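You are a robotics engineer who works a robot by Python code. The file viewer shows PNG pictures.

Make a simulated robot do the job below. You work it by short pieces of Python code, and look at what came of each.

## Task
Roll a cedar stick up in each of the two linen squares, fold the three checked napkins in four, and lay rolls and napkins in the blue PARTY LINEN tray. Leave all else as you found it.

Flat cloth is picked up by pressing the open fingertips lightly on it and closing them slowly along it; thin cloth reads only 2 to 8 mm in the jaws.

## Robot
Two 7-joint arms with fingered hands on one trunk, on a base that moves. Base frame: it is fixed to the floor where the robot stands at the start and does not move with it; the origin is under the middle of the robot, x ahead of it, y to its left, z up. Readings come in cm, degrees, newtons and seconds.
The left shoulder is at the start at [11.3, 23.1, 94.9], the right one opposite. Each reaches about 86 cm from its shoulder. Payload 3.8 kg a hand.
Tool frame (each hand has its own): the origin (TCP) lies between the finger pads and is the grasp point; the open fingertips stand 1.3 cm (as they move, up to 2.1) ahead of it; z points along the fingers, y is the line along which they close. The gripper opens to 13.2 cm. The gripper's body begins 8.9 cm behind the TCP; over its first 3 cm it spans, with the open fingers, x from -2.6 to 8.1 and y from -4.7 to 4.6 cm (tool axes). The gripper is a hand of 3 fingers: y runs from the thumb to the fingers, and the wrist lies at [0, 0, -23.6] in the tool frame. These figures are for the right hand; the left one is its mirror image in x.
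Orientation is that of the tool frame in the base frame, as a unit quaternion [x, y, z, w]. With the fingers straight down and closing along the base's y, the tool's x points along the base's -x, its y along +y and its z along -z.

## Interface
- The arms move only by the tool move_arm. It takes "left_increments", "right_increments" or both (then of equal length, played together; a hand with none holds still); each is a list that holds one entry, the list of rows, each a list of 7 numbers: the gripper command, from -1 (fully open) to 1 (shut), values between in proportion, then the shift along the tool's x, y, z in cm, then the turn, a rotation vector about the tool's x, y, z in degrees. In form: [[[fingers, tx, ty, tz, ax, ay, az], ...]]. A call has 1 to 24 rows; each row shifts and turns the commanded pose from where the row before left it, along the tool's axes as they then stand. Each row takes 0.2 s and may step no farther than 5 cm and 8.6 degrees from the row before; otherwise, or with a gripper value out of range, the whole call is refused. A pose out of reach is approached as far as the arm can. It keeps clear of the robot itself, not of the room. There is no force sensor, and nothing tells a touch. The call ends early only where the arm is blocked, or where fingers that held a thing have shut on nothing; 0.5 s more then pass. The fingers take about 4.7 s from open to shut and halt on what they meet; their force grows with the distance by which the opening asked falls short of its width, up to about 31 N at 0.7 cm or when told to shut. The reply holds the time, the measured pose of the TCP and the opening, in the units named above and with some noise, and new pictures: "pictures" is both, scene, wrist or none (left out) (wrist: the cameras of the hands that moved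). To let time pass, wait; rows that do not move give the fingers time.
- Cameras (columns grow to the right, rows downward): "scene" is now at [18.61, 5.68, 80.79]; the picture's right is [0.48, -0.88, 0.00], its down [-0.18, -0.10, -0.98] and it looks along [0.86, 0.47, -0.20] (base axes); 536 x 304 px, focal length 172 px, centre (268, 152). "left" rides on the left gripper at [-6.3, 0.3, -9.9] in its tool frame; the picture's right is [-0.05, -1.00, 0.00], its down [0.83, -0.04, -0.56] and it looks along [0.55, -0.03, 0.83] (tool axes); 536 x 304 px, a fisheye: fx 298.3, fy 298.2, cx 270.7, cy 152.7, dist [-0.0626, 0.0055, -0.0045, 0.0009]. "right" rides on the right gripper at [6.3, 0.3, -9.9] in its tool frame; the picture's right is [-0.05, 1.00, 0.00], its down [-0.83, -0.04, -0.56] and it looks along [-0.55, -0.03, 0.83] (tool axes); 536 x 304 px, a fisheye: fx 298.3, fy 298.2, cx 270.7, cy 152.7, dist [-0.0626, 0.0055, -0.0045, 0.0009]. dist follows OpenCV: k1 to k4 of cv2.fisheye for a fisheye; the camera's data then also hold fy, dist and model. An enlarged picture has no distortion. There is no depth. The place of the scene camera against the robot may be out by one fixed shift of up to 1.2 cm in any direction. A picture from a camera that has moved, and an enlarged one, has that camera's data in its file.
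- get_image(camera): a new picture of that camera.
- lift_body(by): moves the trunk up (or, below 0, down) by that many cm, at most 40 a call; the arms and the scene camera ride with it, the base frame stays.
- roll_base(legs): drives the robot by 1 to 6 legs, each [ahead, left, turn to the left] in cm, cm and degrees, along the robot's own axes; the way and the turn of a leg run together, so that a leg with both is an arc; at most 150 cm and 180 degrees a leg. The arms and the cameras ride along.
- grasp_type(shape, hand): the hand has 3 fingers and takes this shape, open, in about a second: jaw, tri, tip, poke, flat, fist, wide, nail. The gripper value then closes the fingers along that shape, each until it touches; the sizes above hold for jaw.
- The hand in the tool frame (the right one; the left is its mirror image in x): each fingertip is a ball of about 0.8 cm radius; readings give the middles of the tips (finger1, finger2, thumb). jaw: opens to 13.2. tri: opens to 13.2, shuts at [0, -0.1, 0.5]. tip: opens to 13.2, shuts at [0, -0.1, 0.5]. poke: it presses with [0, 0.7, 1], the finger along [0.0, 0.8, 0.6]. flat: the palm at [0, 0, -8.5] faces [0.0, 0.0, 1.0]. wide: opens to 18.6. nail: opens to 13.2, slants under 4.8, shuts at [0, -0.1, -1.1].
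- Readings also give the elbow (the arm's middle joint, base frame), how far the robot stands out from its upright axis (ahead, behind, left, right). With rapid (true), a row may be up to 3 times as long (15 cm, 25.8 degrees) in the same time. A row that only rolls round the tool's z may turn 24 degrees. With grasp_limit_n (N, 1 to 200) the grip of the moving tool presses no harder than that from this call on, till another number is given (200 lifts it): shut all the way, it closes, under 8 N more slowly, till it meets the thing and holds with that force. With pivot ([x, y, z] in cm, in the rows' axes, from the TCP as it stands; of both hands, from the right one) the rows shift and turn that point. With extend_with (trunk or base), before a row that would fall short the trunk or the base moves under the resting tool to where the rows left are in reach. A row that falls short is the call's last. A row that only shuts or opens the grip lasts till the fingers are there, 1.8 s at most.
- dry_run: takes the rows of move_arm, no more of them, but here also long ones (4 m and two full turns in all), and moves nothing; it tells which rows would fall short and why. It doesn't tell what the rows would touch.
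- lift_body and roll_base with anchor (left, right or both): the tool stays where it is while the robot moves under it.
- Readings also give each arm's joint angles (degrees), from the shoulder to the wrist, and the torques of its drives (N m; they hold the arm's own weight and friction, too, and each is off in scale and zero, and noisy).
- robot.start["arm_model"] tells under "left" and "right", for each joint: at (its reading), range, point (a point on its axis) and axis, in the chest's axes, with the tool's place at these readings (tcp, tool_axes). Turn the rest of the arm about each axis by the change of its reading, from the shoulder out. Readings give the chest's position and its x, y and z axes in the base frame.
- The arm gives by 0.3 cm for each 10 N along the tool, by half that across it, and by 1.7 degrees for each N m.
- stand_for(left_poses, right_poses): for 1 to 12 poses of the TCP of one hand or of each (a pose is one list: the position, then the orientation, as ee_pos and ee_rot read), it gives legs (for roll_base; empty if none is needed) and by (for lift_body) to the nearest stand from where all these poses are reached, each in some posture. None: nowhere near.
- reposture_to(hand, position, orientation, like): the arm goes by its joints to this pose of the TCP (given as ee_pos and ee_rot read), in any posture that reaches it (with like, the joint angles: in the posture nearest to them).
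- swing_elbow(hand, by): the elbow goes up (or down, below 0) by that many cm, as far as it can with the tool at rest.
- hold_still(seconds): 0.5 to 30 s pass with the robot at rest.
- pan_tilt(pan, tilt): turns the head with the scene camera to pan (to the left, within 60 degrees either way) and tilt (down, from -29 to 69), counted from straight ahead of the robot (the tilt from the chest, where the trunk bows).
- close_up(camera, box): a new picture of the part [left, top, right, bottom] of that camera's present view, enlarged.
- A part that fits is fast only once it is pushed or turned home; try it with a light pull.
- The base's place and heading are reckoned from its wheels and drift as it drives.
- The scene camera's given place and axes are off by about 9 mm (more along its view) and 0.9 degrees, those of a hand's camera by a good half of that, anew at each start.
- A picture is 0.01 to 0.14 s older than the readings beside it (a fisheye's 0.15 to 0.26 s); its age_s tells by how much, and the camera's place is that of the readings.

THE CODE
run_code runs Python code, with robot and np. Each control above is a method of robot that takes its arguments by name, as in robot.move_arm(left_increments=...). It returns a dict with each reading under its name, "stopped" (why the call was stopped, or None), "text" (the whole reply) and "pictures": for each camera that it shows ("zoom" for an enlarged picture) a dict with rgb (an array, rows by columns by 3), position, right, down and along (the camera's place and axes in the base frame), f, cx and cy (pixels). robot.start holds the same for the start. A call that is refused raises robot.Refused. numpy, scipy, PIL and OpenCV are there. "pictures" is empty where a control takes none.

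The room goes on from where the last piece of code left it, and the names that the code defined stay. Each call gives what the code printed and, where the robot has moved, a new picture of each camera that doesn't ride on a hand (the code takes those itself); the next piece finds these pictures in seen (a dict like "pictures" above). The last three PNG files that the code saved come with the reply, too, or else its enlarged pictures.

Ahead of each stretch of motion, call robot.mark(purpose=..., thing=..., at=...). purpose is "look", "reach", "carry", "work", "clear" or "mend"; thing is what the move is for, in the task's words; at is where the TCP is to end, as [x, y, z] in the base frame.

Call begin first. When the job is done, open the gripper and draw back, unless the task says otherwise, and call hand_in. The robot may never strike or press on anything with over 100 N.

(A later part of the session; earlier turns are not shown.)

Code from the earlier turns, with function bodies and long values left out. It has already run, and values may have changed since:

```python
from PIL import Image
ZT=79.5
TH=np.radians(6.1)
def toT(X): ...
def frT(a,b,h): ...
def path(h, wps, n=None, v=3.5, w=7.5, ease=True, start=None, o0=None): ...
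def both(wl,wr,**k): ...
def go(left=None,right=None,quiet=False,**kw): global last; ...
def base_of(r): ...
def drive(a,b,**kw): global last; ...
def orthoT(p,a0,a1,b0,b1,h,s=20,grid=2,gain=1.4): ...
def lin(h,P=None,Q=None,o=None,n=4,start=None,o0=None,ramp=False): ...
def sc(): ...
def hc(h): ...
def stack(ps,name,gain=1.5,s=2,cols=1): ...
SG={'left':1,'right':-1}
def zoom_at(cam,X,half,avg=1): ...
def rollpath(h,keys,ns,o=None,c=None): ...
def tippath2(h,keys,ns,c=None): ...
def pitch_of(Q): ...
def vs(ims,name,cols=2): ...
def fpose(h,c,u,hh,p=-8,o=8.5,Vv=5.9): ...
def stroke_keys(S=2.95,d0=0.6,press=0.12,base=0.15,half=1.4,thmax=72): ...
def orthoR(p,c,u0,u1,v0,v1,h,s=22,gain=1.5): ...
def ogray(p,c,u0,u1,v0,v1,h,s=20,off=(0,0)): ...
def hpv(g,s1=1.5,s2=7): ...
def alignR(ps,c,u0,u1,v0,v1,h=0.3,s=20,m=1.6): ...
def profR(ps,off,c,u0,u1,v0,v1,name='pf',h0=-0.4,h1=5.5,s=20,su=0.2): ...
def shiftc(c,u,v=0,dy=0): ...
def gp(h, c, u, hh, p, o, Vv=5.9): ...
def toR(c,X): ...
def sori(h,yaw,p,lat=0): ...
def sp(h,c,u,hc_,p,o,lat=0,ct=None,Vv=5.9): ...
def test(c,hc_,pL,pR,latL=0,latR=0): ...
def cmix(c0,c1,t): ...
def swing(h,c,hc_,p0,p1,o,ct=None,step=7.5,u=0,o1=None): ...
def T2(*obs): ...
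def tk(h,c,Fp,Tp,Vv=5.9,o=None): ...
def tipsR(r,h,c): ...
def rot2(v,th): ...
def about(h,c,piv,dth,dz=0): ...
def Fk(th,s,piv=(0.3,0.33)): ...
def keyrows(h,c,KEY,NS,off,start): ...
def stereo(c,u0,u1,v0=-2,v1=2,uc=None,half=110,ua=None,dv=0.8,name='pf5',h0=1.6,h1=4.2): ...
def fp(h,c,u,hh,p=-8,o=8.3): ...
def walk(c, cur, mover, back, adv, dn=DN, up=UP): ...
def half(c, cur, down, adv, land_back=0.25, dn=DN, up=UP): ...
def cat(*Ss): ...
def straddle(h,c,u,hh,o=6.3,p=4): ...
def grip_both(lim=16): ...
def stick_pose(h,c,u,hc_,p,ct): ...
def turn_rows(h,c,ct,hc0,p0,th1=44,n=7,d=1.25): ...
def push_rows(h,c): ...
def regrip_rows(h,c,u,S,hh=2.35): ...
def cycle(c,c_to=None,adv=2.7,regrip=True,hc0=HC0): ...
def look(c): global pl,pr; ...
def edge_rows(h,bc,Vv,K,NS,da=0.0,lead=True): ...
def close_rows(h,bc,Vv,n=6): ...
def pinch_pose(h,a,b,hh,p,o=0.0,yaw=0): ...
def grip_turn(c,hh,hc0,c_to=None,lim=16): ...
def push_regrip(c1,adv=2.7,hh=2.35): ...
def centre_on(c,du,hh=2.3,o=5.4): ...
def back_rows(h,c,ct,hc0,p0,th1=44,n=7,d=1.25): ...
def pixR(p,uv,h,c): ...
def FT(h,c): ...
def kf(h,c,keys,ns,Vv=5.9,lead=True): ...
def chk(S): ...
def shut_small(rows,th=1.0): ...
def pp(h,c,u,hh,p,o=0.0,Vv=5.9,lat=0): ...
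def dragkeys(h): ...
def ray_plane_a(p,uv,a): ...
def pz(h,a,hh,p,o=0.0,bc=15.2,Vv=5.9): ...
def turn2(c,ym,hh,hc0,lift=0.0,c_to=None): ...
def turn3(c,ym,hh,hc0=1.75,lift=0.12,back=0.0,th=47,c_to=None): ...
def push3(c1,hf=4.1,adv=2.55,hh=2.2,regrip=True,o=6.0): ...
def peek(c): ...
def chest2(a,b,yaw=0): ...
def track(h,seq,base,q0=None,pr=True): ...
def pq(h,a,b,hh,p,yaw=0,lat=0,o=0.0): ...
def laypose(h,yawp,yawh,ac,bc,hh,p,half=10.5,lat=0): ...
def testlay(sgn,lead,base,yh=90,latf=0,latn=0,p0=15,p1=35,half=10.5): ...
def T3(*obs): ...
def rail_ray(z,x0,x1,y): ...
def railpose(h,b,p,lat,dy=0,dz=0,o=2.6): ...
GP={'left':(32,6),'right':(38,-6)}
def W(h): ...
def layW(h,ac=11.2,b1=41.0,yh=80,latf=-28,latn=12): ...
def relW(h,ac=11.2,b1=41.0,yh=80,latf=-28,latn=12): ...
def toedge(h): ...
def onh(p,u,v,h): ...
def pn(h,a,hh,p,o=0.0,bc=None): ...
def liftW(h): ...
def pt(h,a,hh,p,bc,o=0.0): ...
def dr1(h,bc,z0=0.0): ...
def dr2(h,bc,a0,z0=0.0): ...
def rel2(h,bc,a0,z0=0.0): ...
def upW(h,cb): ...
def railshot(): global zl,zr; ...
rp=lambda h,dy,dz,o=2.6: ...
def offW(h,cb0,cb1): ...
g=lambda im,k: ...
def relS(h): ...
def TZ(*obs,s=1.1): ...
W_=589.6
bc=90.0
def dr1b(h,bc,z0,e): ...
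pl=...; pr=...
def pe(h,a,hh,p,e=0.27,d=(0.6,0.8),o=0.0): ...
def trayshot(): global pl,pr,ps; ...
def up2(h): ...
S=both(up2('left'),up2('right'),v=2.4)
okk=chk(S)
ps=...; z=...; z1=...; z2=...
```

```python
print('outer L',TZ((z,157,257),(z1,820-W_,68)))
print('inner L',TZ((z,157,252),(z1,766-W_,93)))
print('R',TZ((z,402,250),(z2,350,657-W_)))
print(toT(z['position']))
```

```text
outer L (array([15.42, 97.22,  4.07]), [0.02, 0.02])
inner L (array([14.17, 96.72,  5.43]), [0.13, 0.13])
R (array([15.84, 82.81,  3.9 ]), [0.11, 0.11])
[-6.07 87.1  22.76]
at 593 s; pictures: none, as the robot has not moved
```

```python
robot.mark(purpose='work',thing='red checked napkin',at=[float(x) for x in frT(23,89.7,3)])
bc=89.7
def dn2(h): return [pe(h,16.5,28.6,12,d=(0,1)),pe(h,19,27.2,12,d=(0,1)),pe(h,22,26.2,13,d=(0,1)),pe(h,25.5,24.3,16,d=(0.2,1)),pe(h,30,20.5,21,d=(0.2,1)),pe(h,34.8,14.6,26,d=(0.2,1))]
S=both(dn2('left'),dn2('right'),v=1.8)
okk=chk(S); print(okk)
if okk:
    r=go(**S); trayshot()
```

```text
left 17 max step 1.76 1.47
right 17 max step 1.76 1.46
True
left T [34.86 94.61 15.34] err [0.02 0.01 0.02] rot err 0.2 gap 0.0 q [99.0, 38.4, -84.8, 76.0, 73.4, -67.5, -115.4] 
   tips [[-1.13, 0.71, 0.73], [1.21, 0.49, 0.69], [0.03, -0.87, 0.61]] tipH [14.37 14.5  15.17] tq [18.85, 3.79, 5.94, 0.1, -0.61, 0.0, 0.14]
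right T [34.31 84.8  14.88] err [-0.02 -0.    0.  ] rot err 0.3 gap 0.0 q [119.3, 26.6, -118.8, 70.4, 101.1, -47.0, -113.3] 
   tips [[1.21, 0.68, 0.68], [-1.17, 0.52, 0.57], [-0.02, -0.53, 0.62]] tipH [13.98 14.13 14.55] tq [18.46, 6.17, 3.84, -4.06, -0.31, 0.18, 0.1]
t 596.8 stopped None chest [0.49, 51.93, 117.39]
at 597 s; pictures: scene, z.png, hands.png, o.png
```

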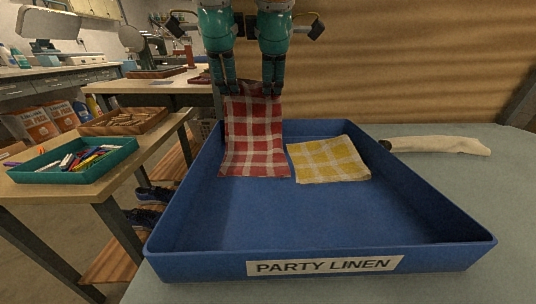

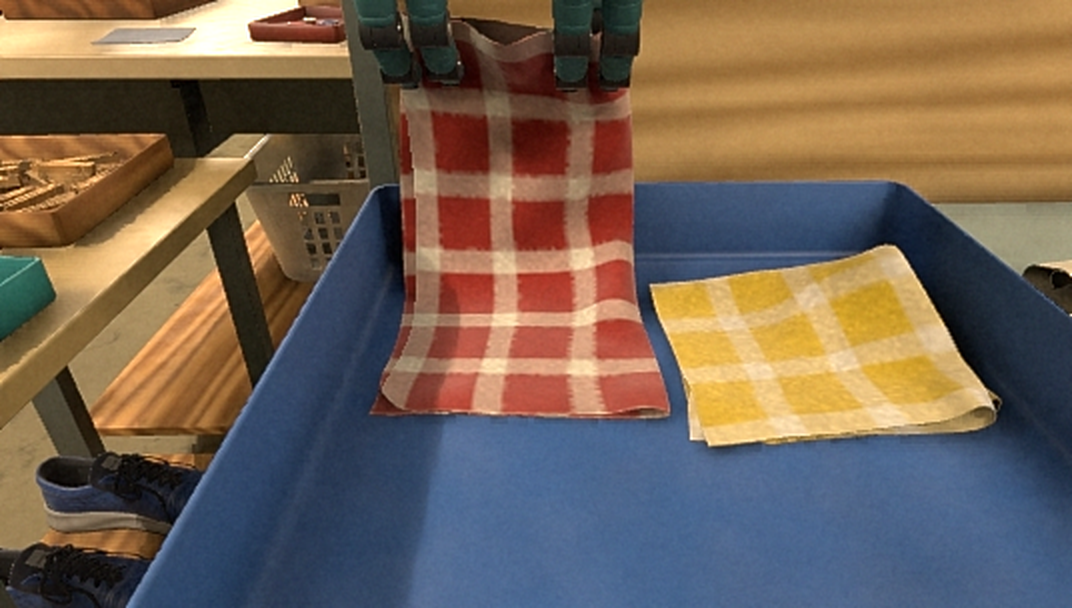

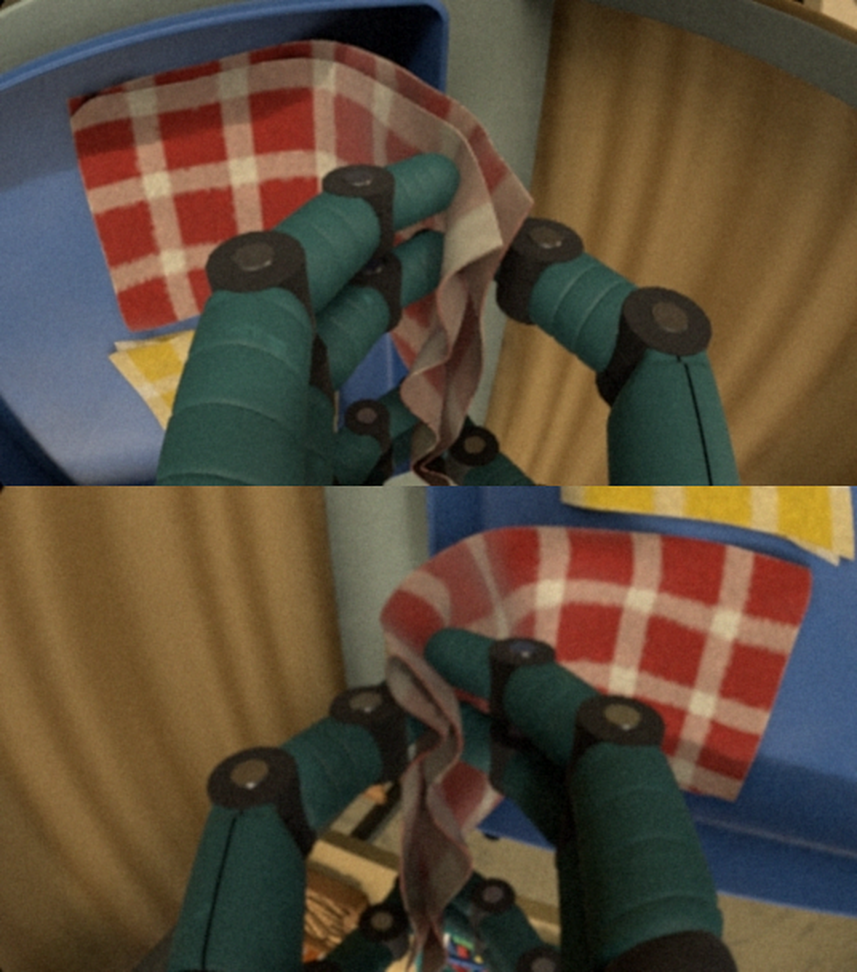

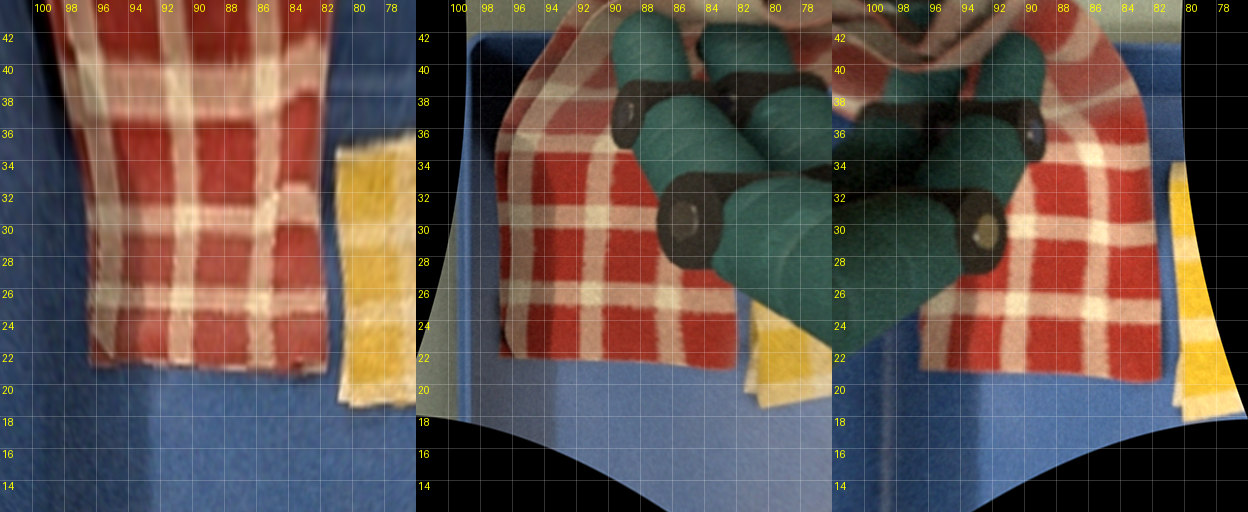

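```python
A0={'left':23.0,'right':22.2}
S=both(dr2('left',bc,A0['left']),dr2('right',bc,A0['right']),v=1.8)
okk=chk(S); print(okk)
if okk:
    r=go(**S); trayshot()
```

```text
left 11 max step 1.73 1.47
right 11 max step 1.75 1.48
True
left T [25.13 94.58  3.46] err [ 0.03 -0.02  0.07] rot err 0.2 gap 0.0 q [86.7, 40.4, -94.3, 103.5, 36.8, -68.9, -79.2] 
   tips [[-1.13, 0.71, 0.73], [1.21, 0.49, 0.69], [0.03, -0.87, 0.61]] tipH [2.45 2.62 3.51] tq [16.3, 3.47, 5.9, 0.98, -0.71, -0.22, 0.05]
right T [23.91 84.76  3.5 ] err [ 0.02 -0.04  0.01] rot err 0.1 gap 0.0 q [113.1, 24.0, -125.0, 100.3, 47.1, -51.2, -52.9] 
   tips [[1.21, 0.68, 0.68], [-1.22, 0.72, 0.61], [-0.02, -0.53, 0.62]] tipH [2.55 2.58 3.34] tq [15.52, 4.88, 3.85, -2.16, -0.24, -0.32, 0.03]
t 599.7 stopped None chest [0.48, 51.93, 117.39]
at 600 s; pictures: scene, z.png, hands.png, o.png
```

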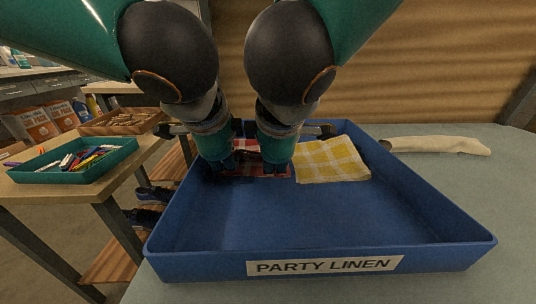

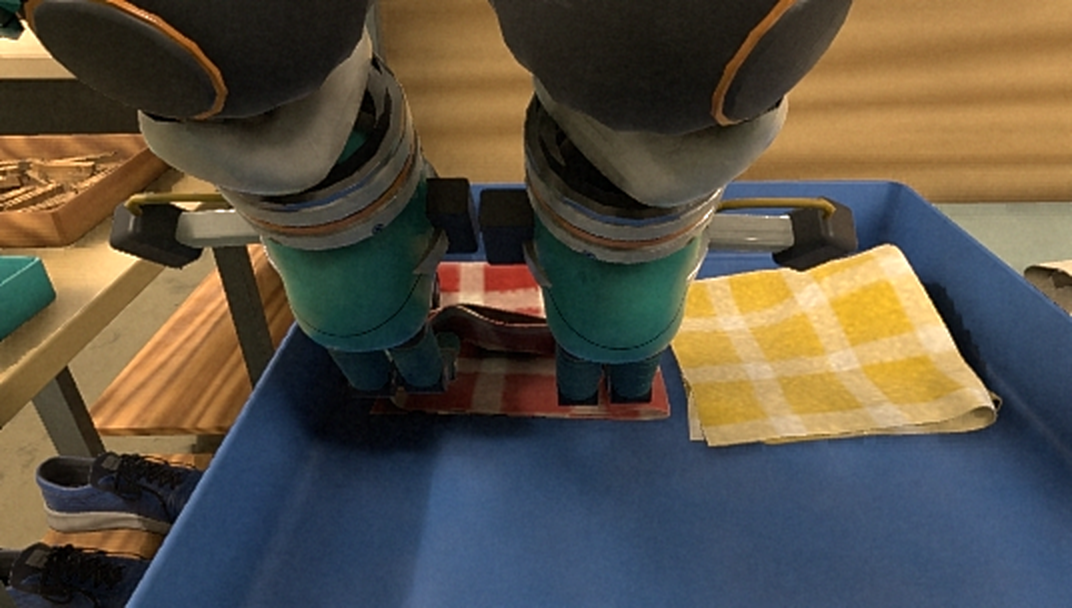

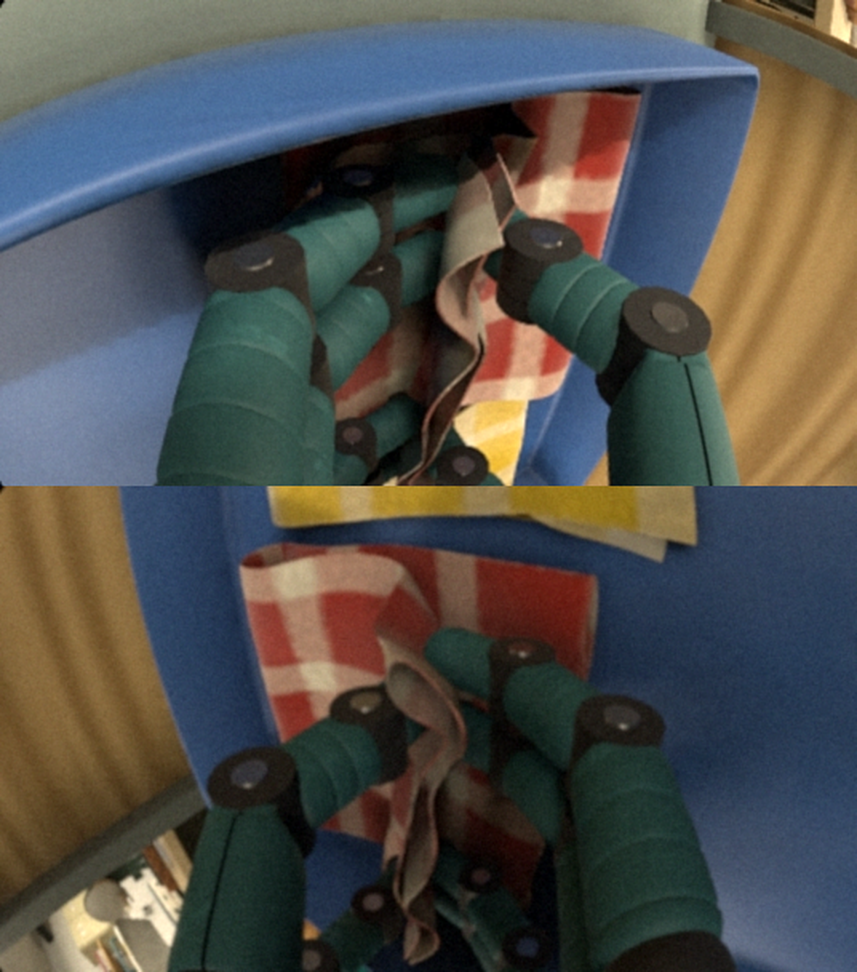

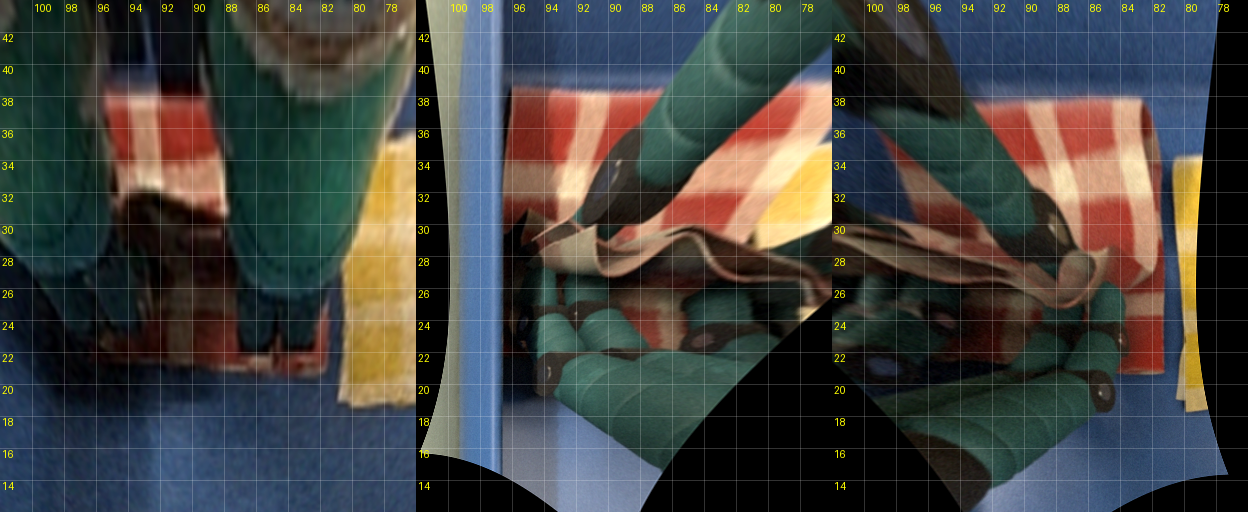

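```python
robot.mark(purpose='clear',thing='red checked napkin',at=[float(x) for x in frT(21.5,89.7,14)])
S={h:rel2(h,bc,A0[h]) for h in SG}
okk=chk(S); print(okk)
if okk:
    r=go(**S); trayshot()
```

```text
left 14 max step 2.68 5.25
right 14 max step 2.68 5.25
True
left T [22.12 94.66 14.5 ] err [0.04 0.06 0.01] rot err 0.3 gap 4.52 q [99.3, 46.2, -83.8, 99.1, 81.3, -75.9, -103.2] 
   tips [[-1.22, 2.97, 0.45], [1.14, 2.98, 0.52], [0.01, -3.11, 0.43]] tipH [13.33 13.27 14.84] tq [17.14, 3.51, 6.36, 0.28, -0.45, -0.04, 0.13]
right T [20.85 84.81 14.61] err [-0.03  0.01  0.02] rot err 0.2 gap 4.44 q [124.7, 35.1, -115.5, 96.0, 102.4, -51.6, -101.6] 
   tips [[1.22, 3.01, 0.57], [-1.17, 3.01, 0.51], [0.09, -3.11, 0.4]] tipH [13.34 13.39 14.96] tq [15.92, 5.22, 4.67, -3.19, -0.26, 0.04, 0.09]
t 603.2 stopped None chest [0.53, 51.96, 117.34]
at 603 s; pictures: scene, z.png, hands.png, o.png
```

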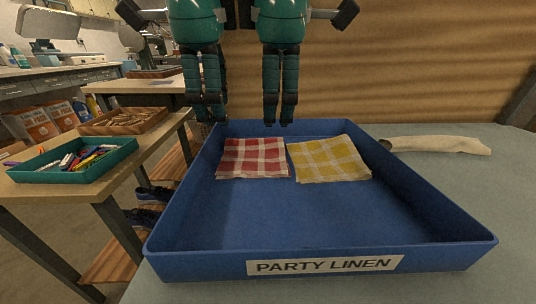

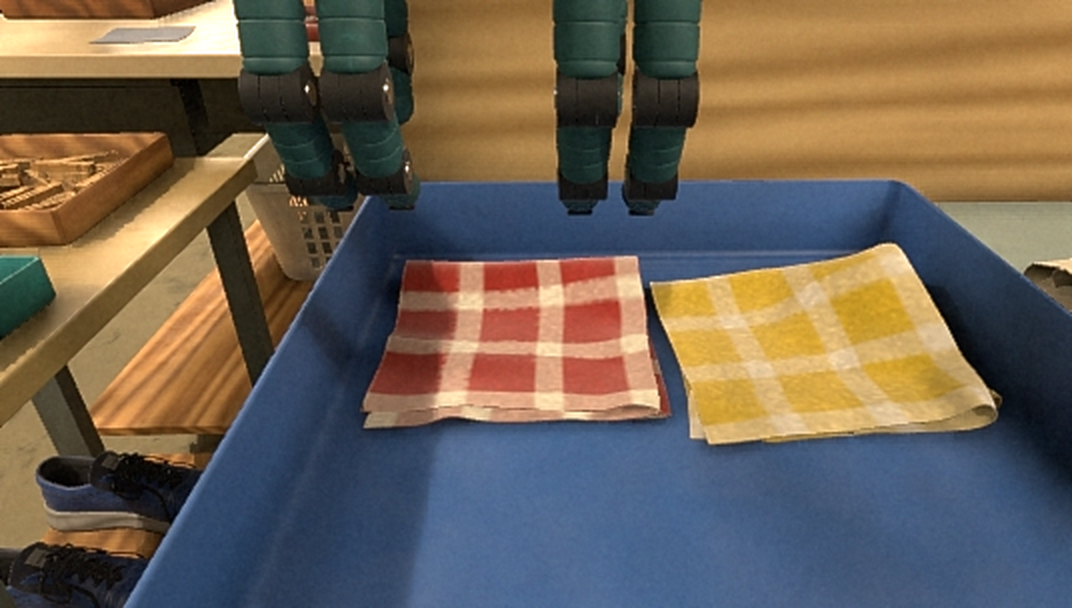

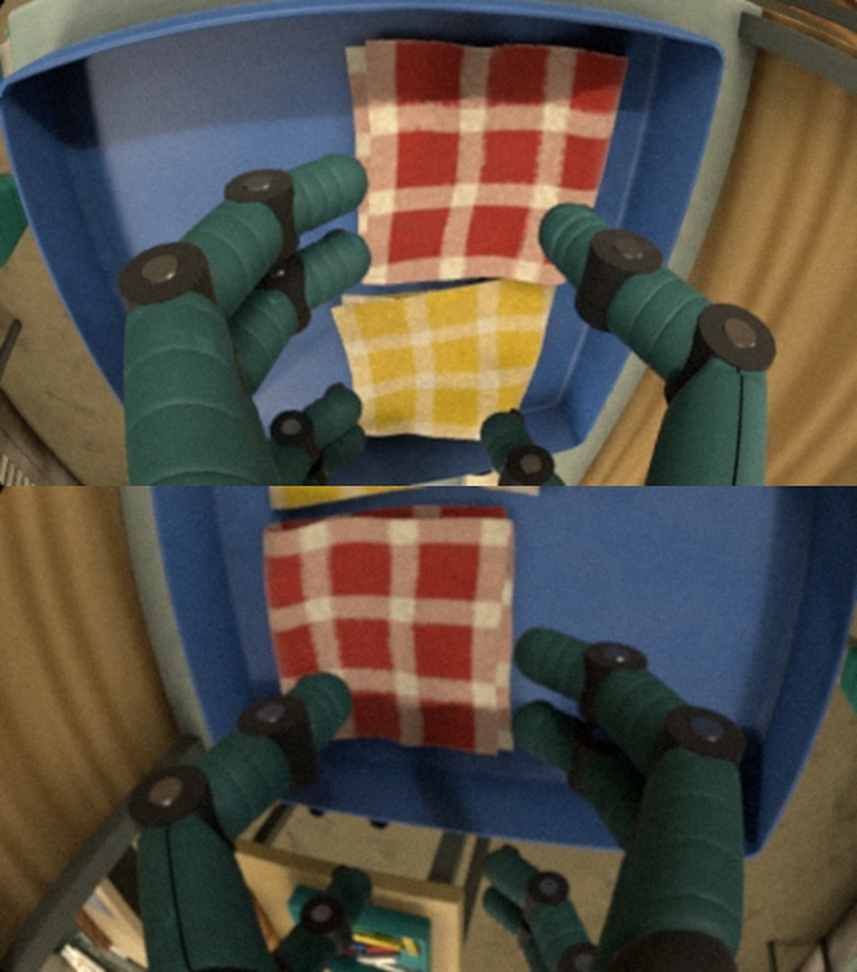

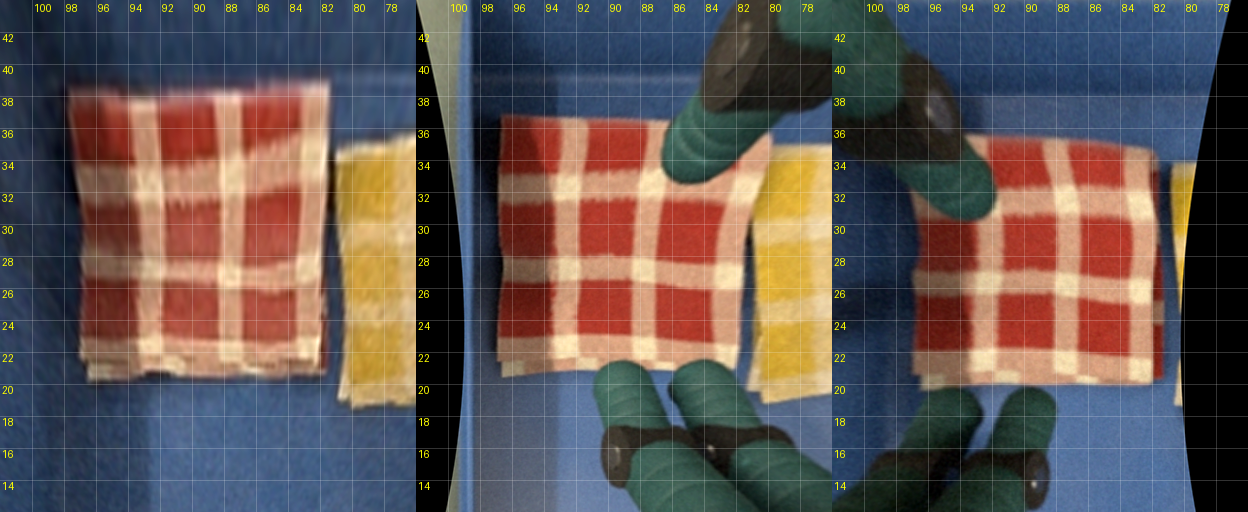

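```python
robot.mark(purpose='reach',thing='green checked napkin',at=[float(x) for x in frT(41,83.5,47.3)])
r=robot.pan_tilt(pan=0,tilt=5); last=r
ps=sc(); stack([ps],'s',gain=1.3,s=2.2)
x,y,hd=base_of(last); print(toT([x,y,ZT]),hd-np.degrees(TH))
CB=83.5; GB={'left':CB+10.5,'right':CB-10.5}
for h in SG:
    seq=path(h,upW(h,CB)+[railpose(h,GB[h],*GP[h],-0.5,0.7)])
    track(h,seq,(-28.98,88.01,hd-np.degrees(TH)))
```

```text
[-28.97  88.04   0.  ] -0.8199999999999994
left maxerr 0.76 q end [ 128   20  -77   11   94  -83 -161] margin [36 43 64  9 69 21 11]
right maxerr 0.00 q end [ 135   36 -109   44  108  -71 -146] margin [20 58 32 36 53 36 21]
at 604 s; pictures: scene, s.png
```

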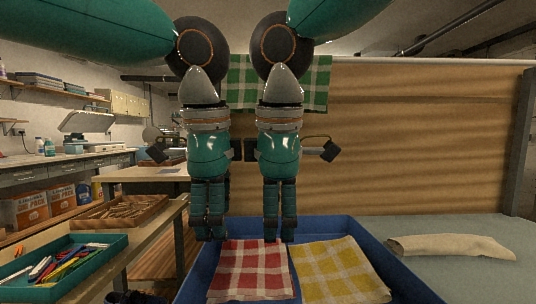

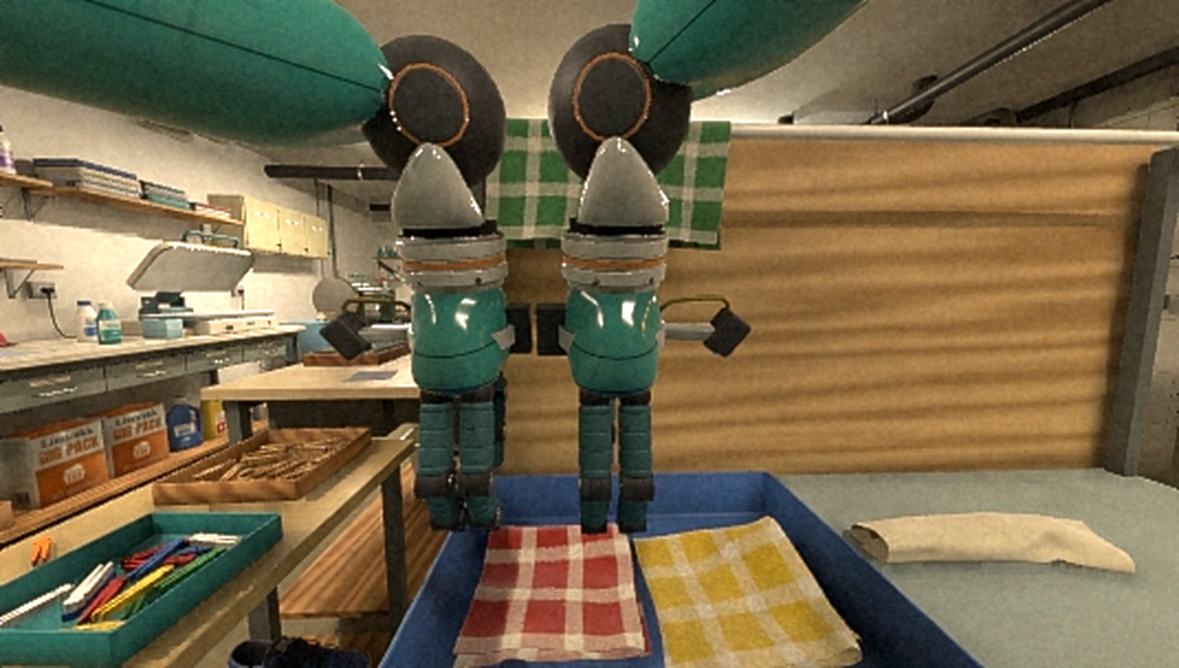

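```python
r=drive(-28.3,83.2)
x,y,hd=base_of(last); B=(*toT([x,y,ZT])[:2],hd-np.degrees(TH))
S=both(upW('left',CB),upW('right',CB),v=3.5,w=7)
okk=chk(S); print(okk)
for h in SG: track(h,S[h]+path(h,[railpose(h,GB[h],*GP[h],-0.5,0.7)],start=S[h][-1][:2]),B)
if okk:
    r=go(**S)
    pl=hc('left'); pr=hc('right'); stack([pl,pr],'hands',gain=1.4,s=2)
    ps=sc(); z=zoom_at('scene',frT(41,CB,41),75,4); stack([z],'z',gain=1.4,s=1.6)
    zl=zoom_at('left',frT(41,CB+9.5,47.3),70,5); zr=zoom_at('right',frT(41,CB-11.5,47.3),70,5)
    zl2=zoom_at('left',frT(41,CB-14.5,47.3),40,5); zr2=zoom_at('right',frT(41,CB+13.5,47.3),40,5)
    stack([zl,zr,zl2,zr2],'zr',gain=1.6,s=1.2,cols=2)
```

```text
base [-28.46  82.98] 5.7 None [57.0, 28.0, 41.0, 32.0]
left 16 max step 3.39 2.32
right 16 max step 3.41 3.25
True
left maxerr 0.00 q end [ 124   33  -72   31   90  -84 -155] margin [39 56 64 29 68 22 17]
right maxerr 0.00 q end [ 135   31 -108   42  108  -73 -143] margin [20 54 32 40 52 35 29]
left T [35.14 94.09 54.96] err [-0.1   0.04  0.04] rot err 0.3 gap 4.96 q [129.4, 39.1, -68.7, 42.6, 89.6, -93.0, -148.0] 
   tips [[-1.21, 3.28, 0.49], [1.15, 3.27, 0.45], [0.04, -3.32, 0.42]] tipH [52.7  52.94 56.38] tq [17.1, 2.58, 3.23, 0.12, -0.29, 0.25, 0.12]
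right T [35.09 73.06 54.92] err [-0.1   0.01  0.03] rot err 0.2 gap 4.88 q [144.2, 37.5, -106.8, 50.3, 108.5, -80.0, -139.7] 
   tips [[1.25, 3.18, 0.5], [-1.22, 3.19, 0.5], [0.01, -3.41, 0.54]] tipH [52.68 52.46 56.6 ] tq [14.96, 3.88, 2.83, -4.51, -0.36, 0.47, 0.07]
t 609.9 stopped None chest [1.51, 47.15, 117.45]
at 610 s; pictures: scene, hands.png, z.png, zr.png
```

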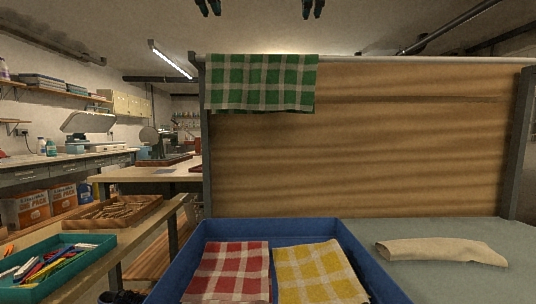

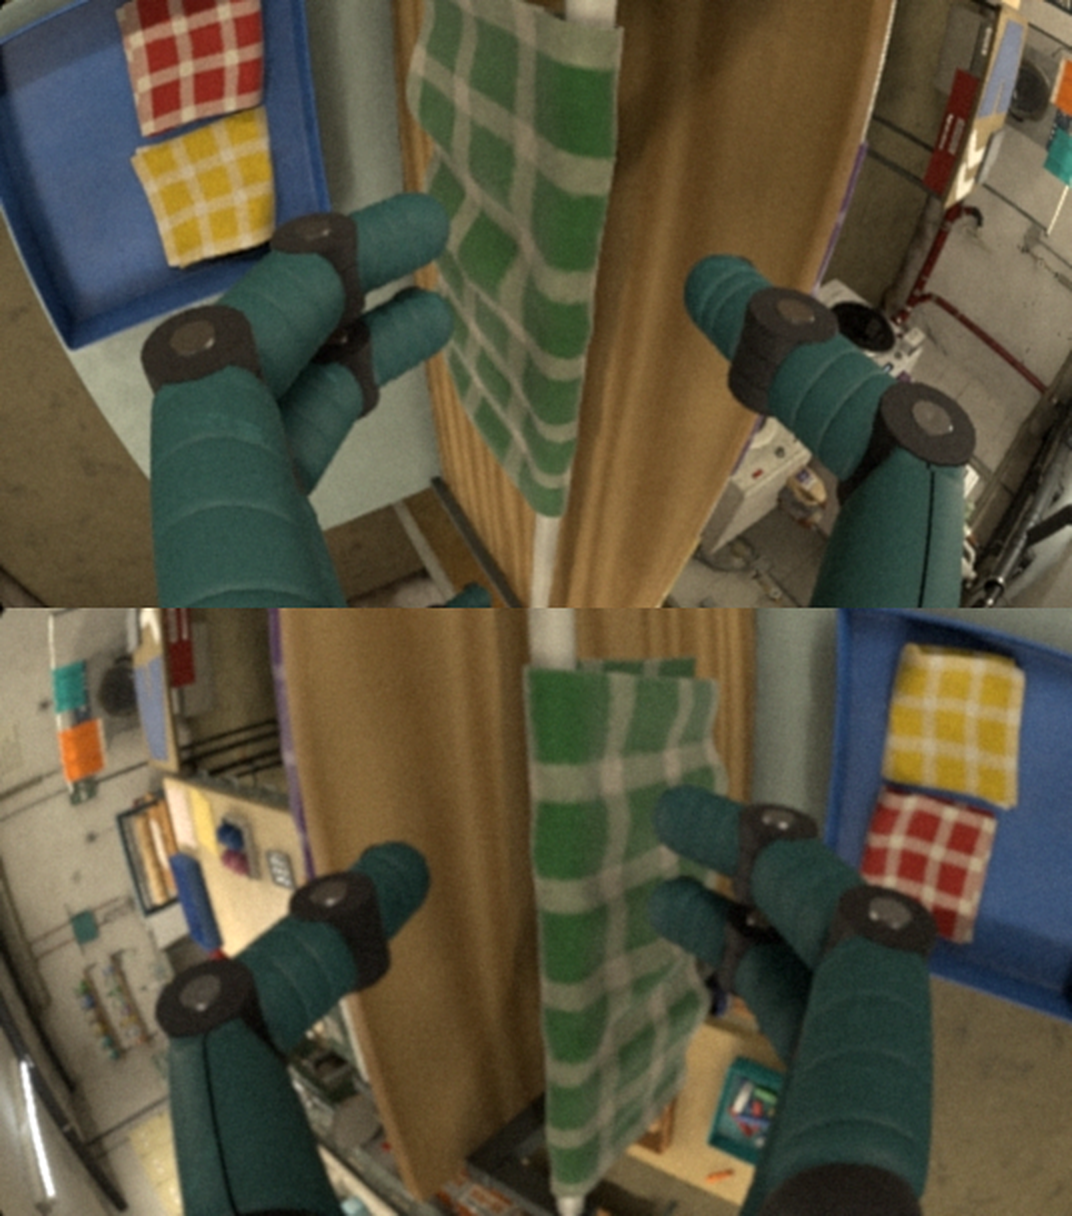

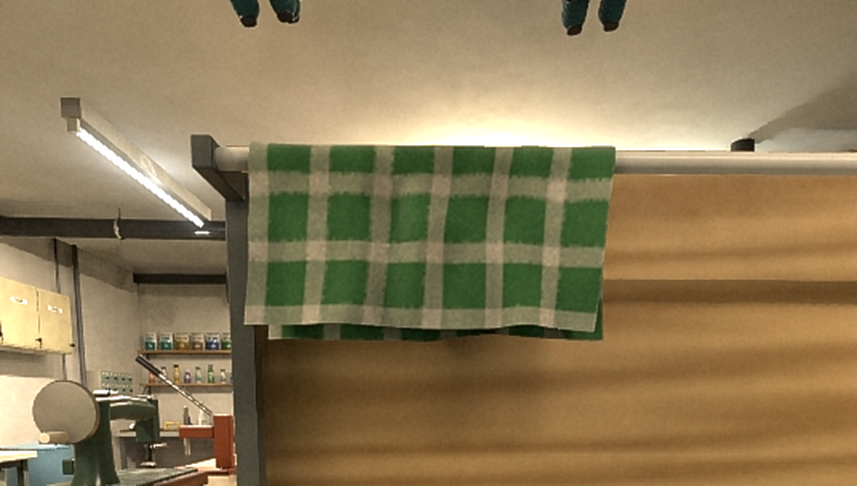

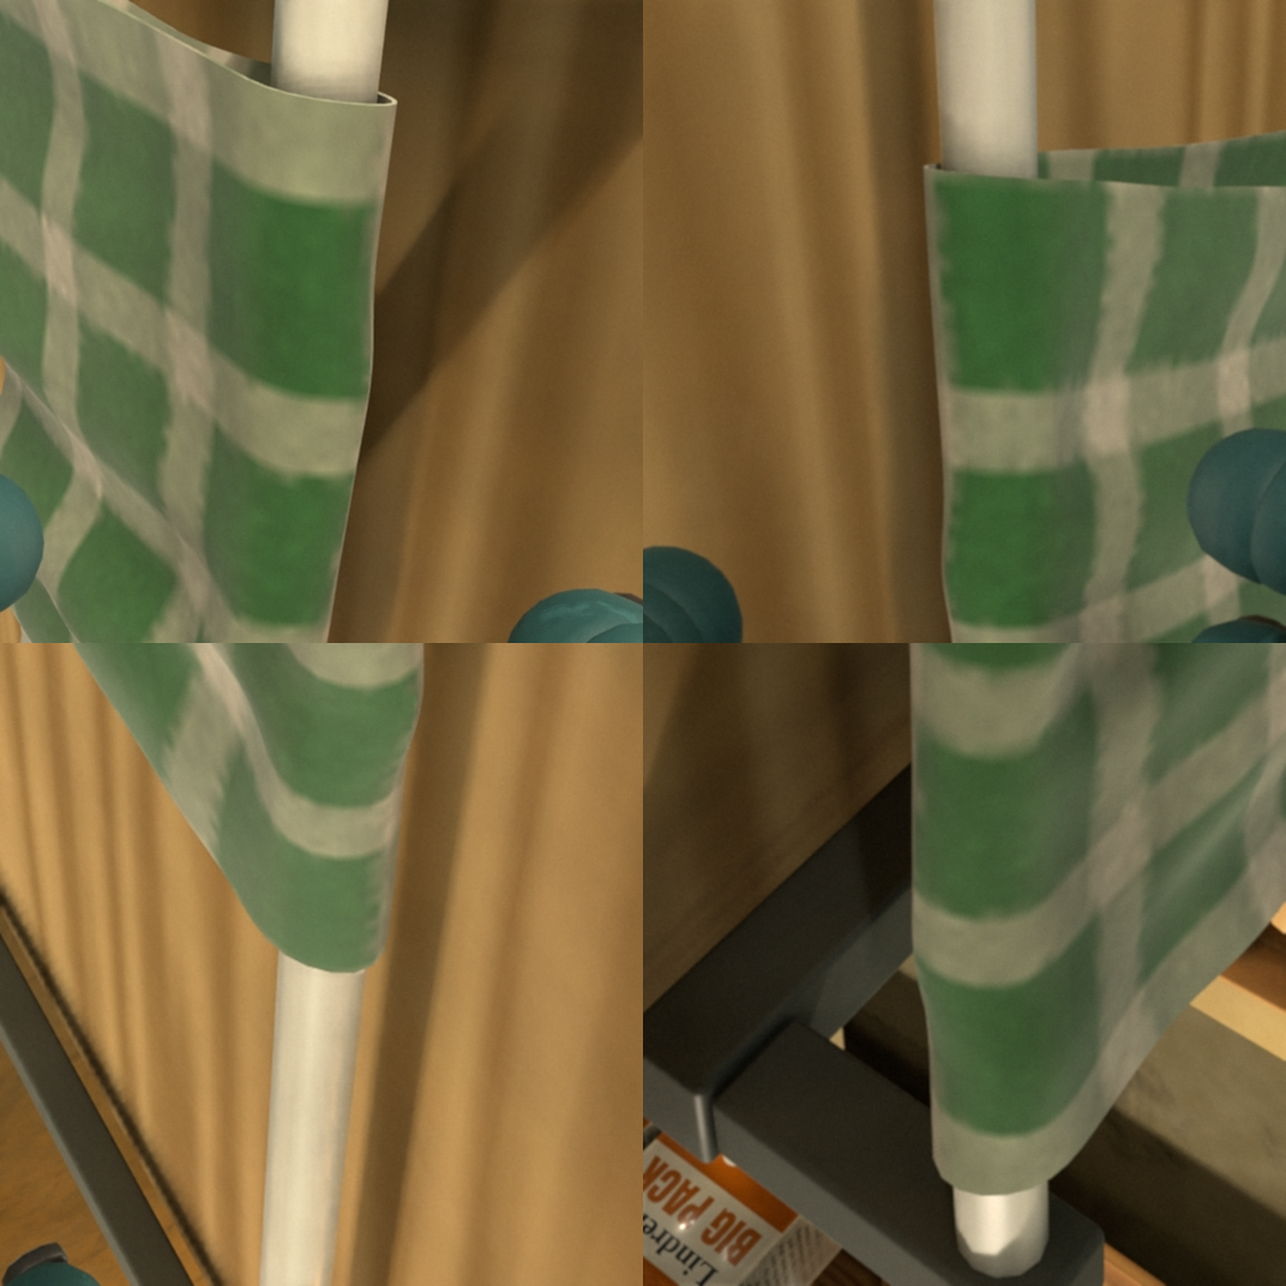

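```python
print('L near',rail_ray(zl,273,384,40)); print('R near',rail_ray(zr,940-643,1037-643,100))
print('L far',rail_ray(zl2,273,359,1050-643)); print('R far',rail_ray(zr2,955-643,1048-643,1210-643))
print('left end',TZ((zl,330,99),(zr2,1000-643,1195-643),s=1.2))
print('right end',TZ((zl2,325,971-643),(zr,988-643,176),s=1.2))
```

```text
L near ([array([41.  , 97.83, 47.  ]), array([40.77, 97.9 , 47.3 ]), array([40.54, 97.97, 47.6 ])], 1.58)
R near ([array([40.61, 68.26, 47.  ]), array([40.38, 68.25, 47.3 ]), array([40.15, 68.24, 47.6 ])], 1.52)
L far ([array([41.3, 64.4, 47. ]), array([41.06, 65.13, 47.3 ]), array([40.83, 65.85, 47.6 ])], 1.61)
R far ([array([40.58, 99.54, 47.  ]), array([40.35, 98.97, 47.3 ]), array([40.12, 98.4 , 47.6 ])], 1.57)
left end (array([40.05, 97.37, 48.08]), [0.21, 0.21])
right end (array([40.4 , 69.32, 47.77]), [0.26, 0.26])
at 610 s; pictures: none, as the robot has not moved
```

```python
RA={'left':40.8,'right':40.38}; CB=83.35; GB={'left':CB+10.5,'right':CB-10.5}
S1=both([rp('left',-0.4,-2.6),rp('left',-0.5,-1.2)],[rp('right',-0.5,-2.6),rp('right',-0.65,-1.2)],v=1.5,w=4)
S2=dict(left=lin('left',*rp('left',-0.52,0.35),n=5,start=S1['left'][-1][:2],o0=2.6),right=lin('right',*rp('right',-0.75,0.45),n=5,start=S1['right'][-1][:2],o0=2.6))
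S=cat(S1,S2)
okk=chk(S); print(okk)
if okk:
    r=go(**S); railshot()
    ps=sc(); z=zoom_at('scene',frT(41,CB,41),75,4); stack([z],'z',gain=1.4,s=1.6)
```

```text
left 13 max step 1.24 0.0
right 13 max step 1.2 0.0
True
left T [41.1  93.86 47.72] err [-0.06 -0.01  0.02] rot err 0.4 gap 2.56 q [123.0, 32.3, -68.7, 31.9, 86.4, -85.0, -154.4] 
   tips [[-1.25, 2.08, 0.59], [1.17, 2.1, 0.56], [0.03, -2.21, 0.49]] tipH [46.02 46.23 48.48] tq [18.87, 3.47, 2.98, 0.27, -0.29, 0.26, 0.08]
right T [40.9  72.81 47.79] err [-0.04 -0.04 -0.01] rot err 0.1 gap 2.58 q [134.6, 33.1, -105.6, 43.5, 104.8, -73.8, -141.6] 
   tips [[1.15, 2.19, 0.53], [-1.18, 2.17, 0.49], [0.01, -2.16, 0.32]] tipH [46.12 45.97 48.87] tq [18.44, 5.71, 2.99, -4.49, -0.73, 0.91, 0.08]
t 613.0 stopped None chest [1.56, 47.12, 117.45]
at 614 s; pictures: scene, zr.png, z.png
```

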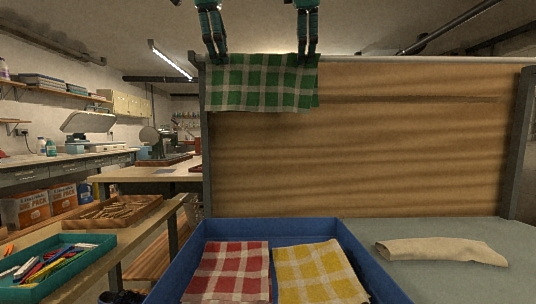

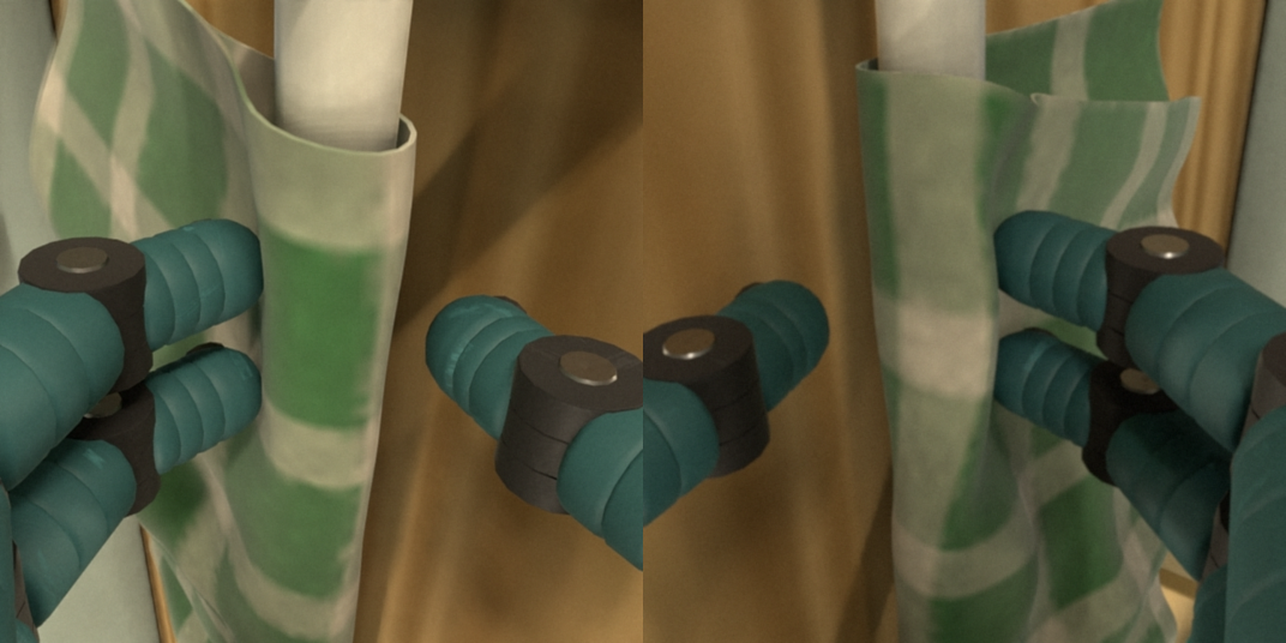

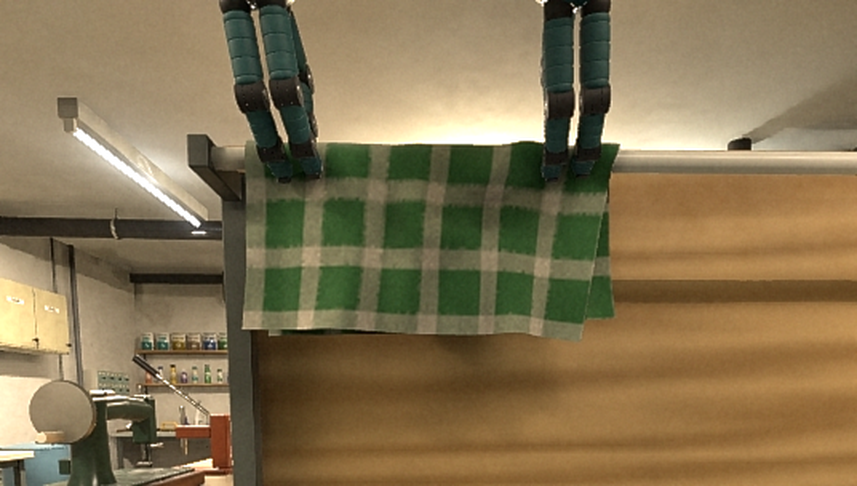

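```python
S=dict(left=lin('left',*rp('left',-0.72,0.68),n=2))
r=go(**S); railshot()
```

```text
left T [41.41 93.81 47.58] err [-0.1  -0.02  0.05] rot err 0.4 gap 2.56 q [123.1, 31.1, -68.7, 29.2, 86.3, -84.7, -155.8] 
   tips [[-1.25, 2.08, 0.59], [1.17, 2.1, 0.56], [0.03, -2.21, 0.49]] tipH [45.88 46.09 48.34] tq [19.85, 3.85, 2.73, 0.8, -0.37, 0.35, 0.09]
t 614.5 stopped None chest [1.53, 47.1, 117.45]
at 615 s; pictures: scene, zr.png
```

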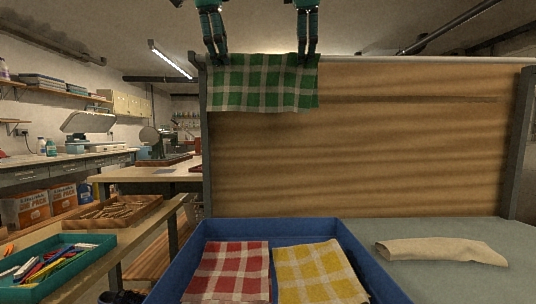

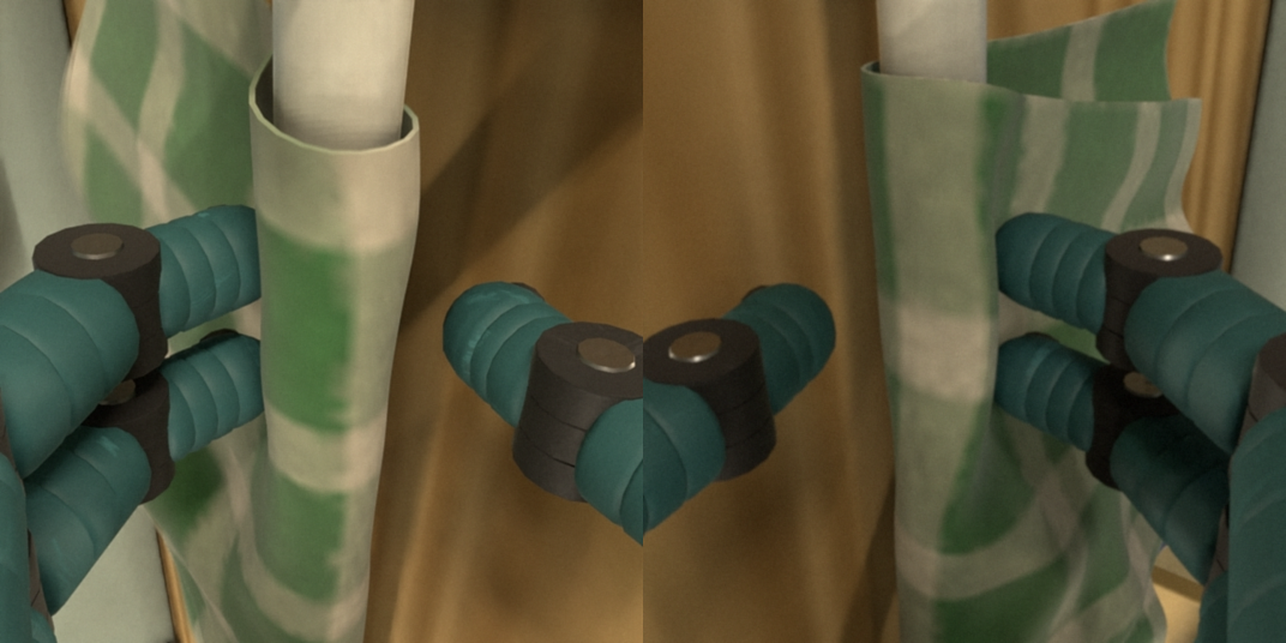

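```python
robot.mark(purpose='work',thing='green checked napkin',at=[float(x) for x in frT(41,CB,47.3)])
S=dict(left=[rp('left',-0.58,0.66,2.2),rp('left',-0.3,0.6,0),rp('left',-0.17,0.45,0),rp('left',-0.15,0.25,0)],
       right=[rp('right',-0.58,0.45,2.2),rp('right',-0.3,0.43,0),rp('right',-0.2,0.35,0),rp('right',-0.2,0.25,0)])
r=go(**S,grasp_limit_n=9)
railshot()
ps=sc(); z=zoom_at('scene',frT(41,CB,41),75,4); stack([z],'z',gain=1.4,s=1.6)
```

```text
left T [40.63 93.86 47.6 ] err [-0.16 -0.01  0.01] rot err 0.4 gap 1.06 q [123.8, 34.5, -72.6, 35.9, 89.9, -84.1, -152.2] 
   tips [[-1.26, 1.63, 0.57], [1.27, 1.52, 0.67], [0.0, -1.82, 0.53]] tipH [46.15 46.33 48.12] tq [19.31, 4.4, 3.58, 0.23, -0.64, 0.69, 0.15]
right T [40.24 72.91 47.67] err [-0.14  0.03  0.05] rot err 0.1 gap 0.96 q [136.8, 34.4, -109.1, 47.4, 107.2, -72.2, -139.8] 
   tips [[1.19, 1.51, 0.6], [-1.21, 1.6, 0.71], [0.02, -1.64, 0.52]] tipH [46.37 46.03 48.28] tq [16.99, 4.82, 2.98, -5.62, -0.72, 0.77, 0.0]
t 616.4 stopped None chest [1.6, 47.15, 117.33]
at 618 s; pictures: scene, zr.png, z.png
```

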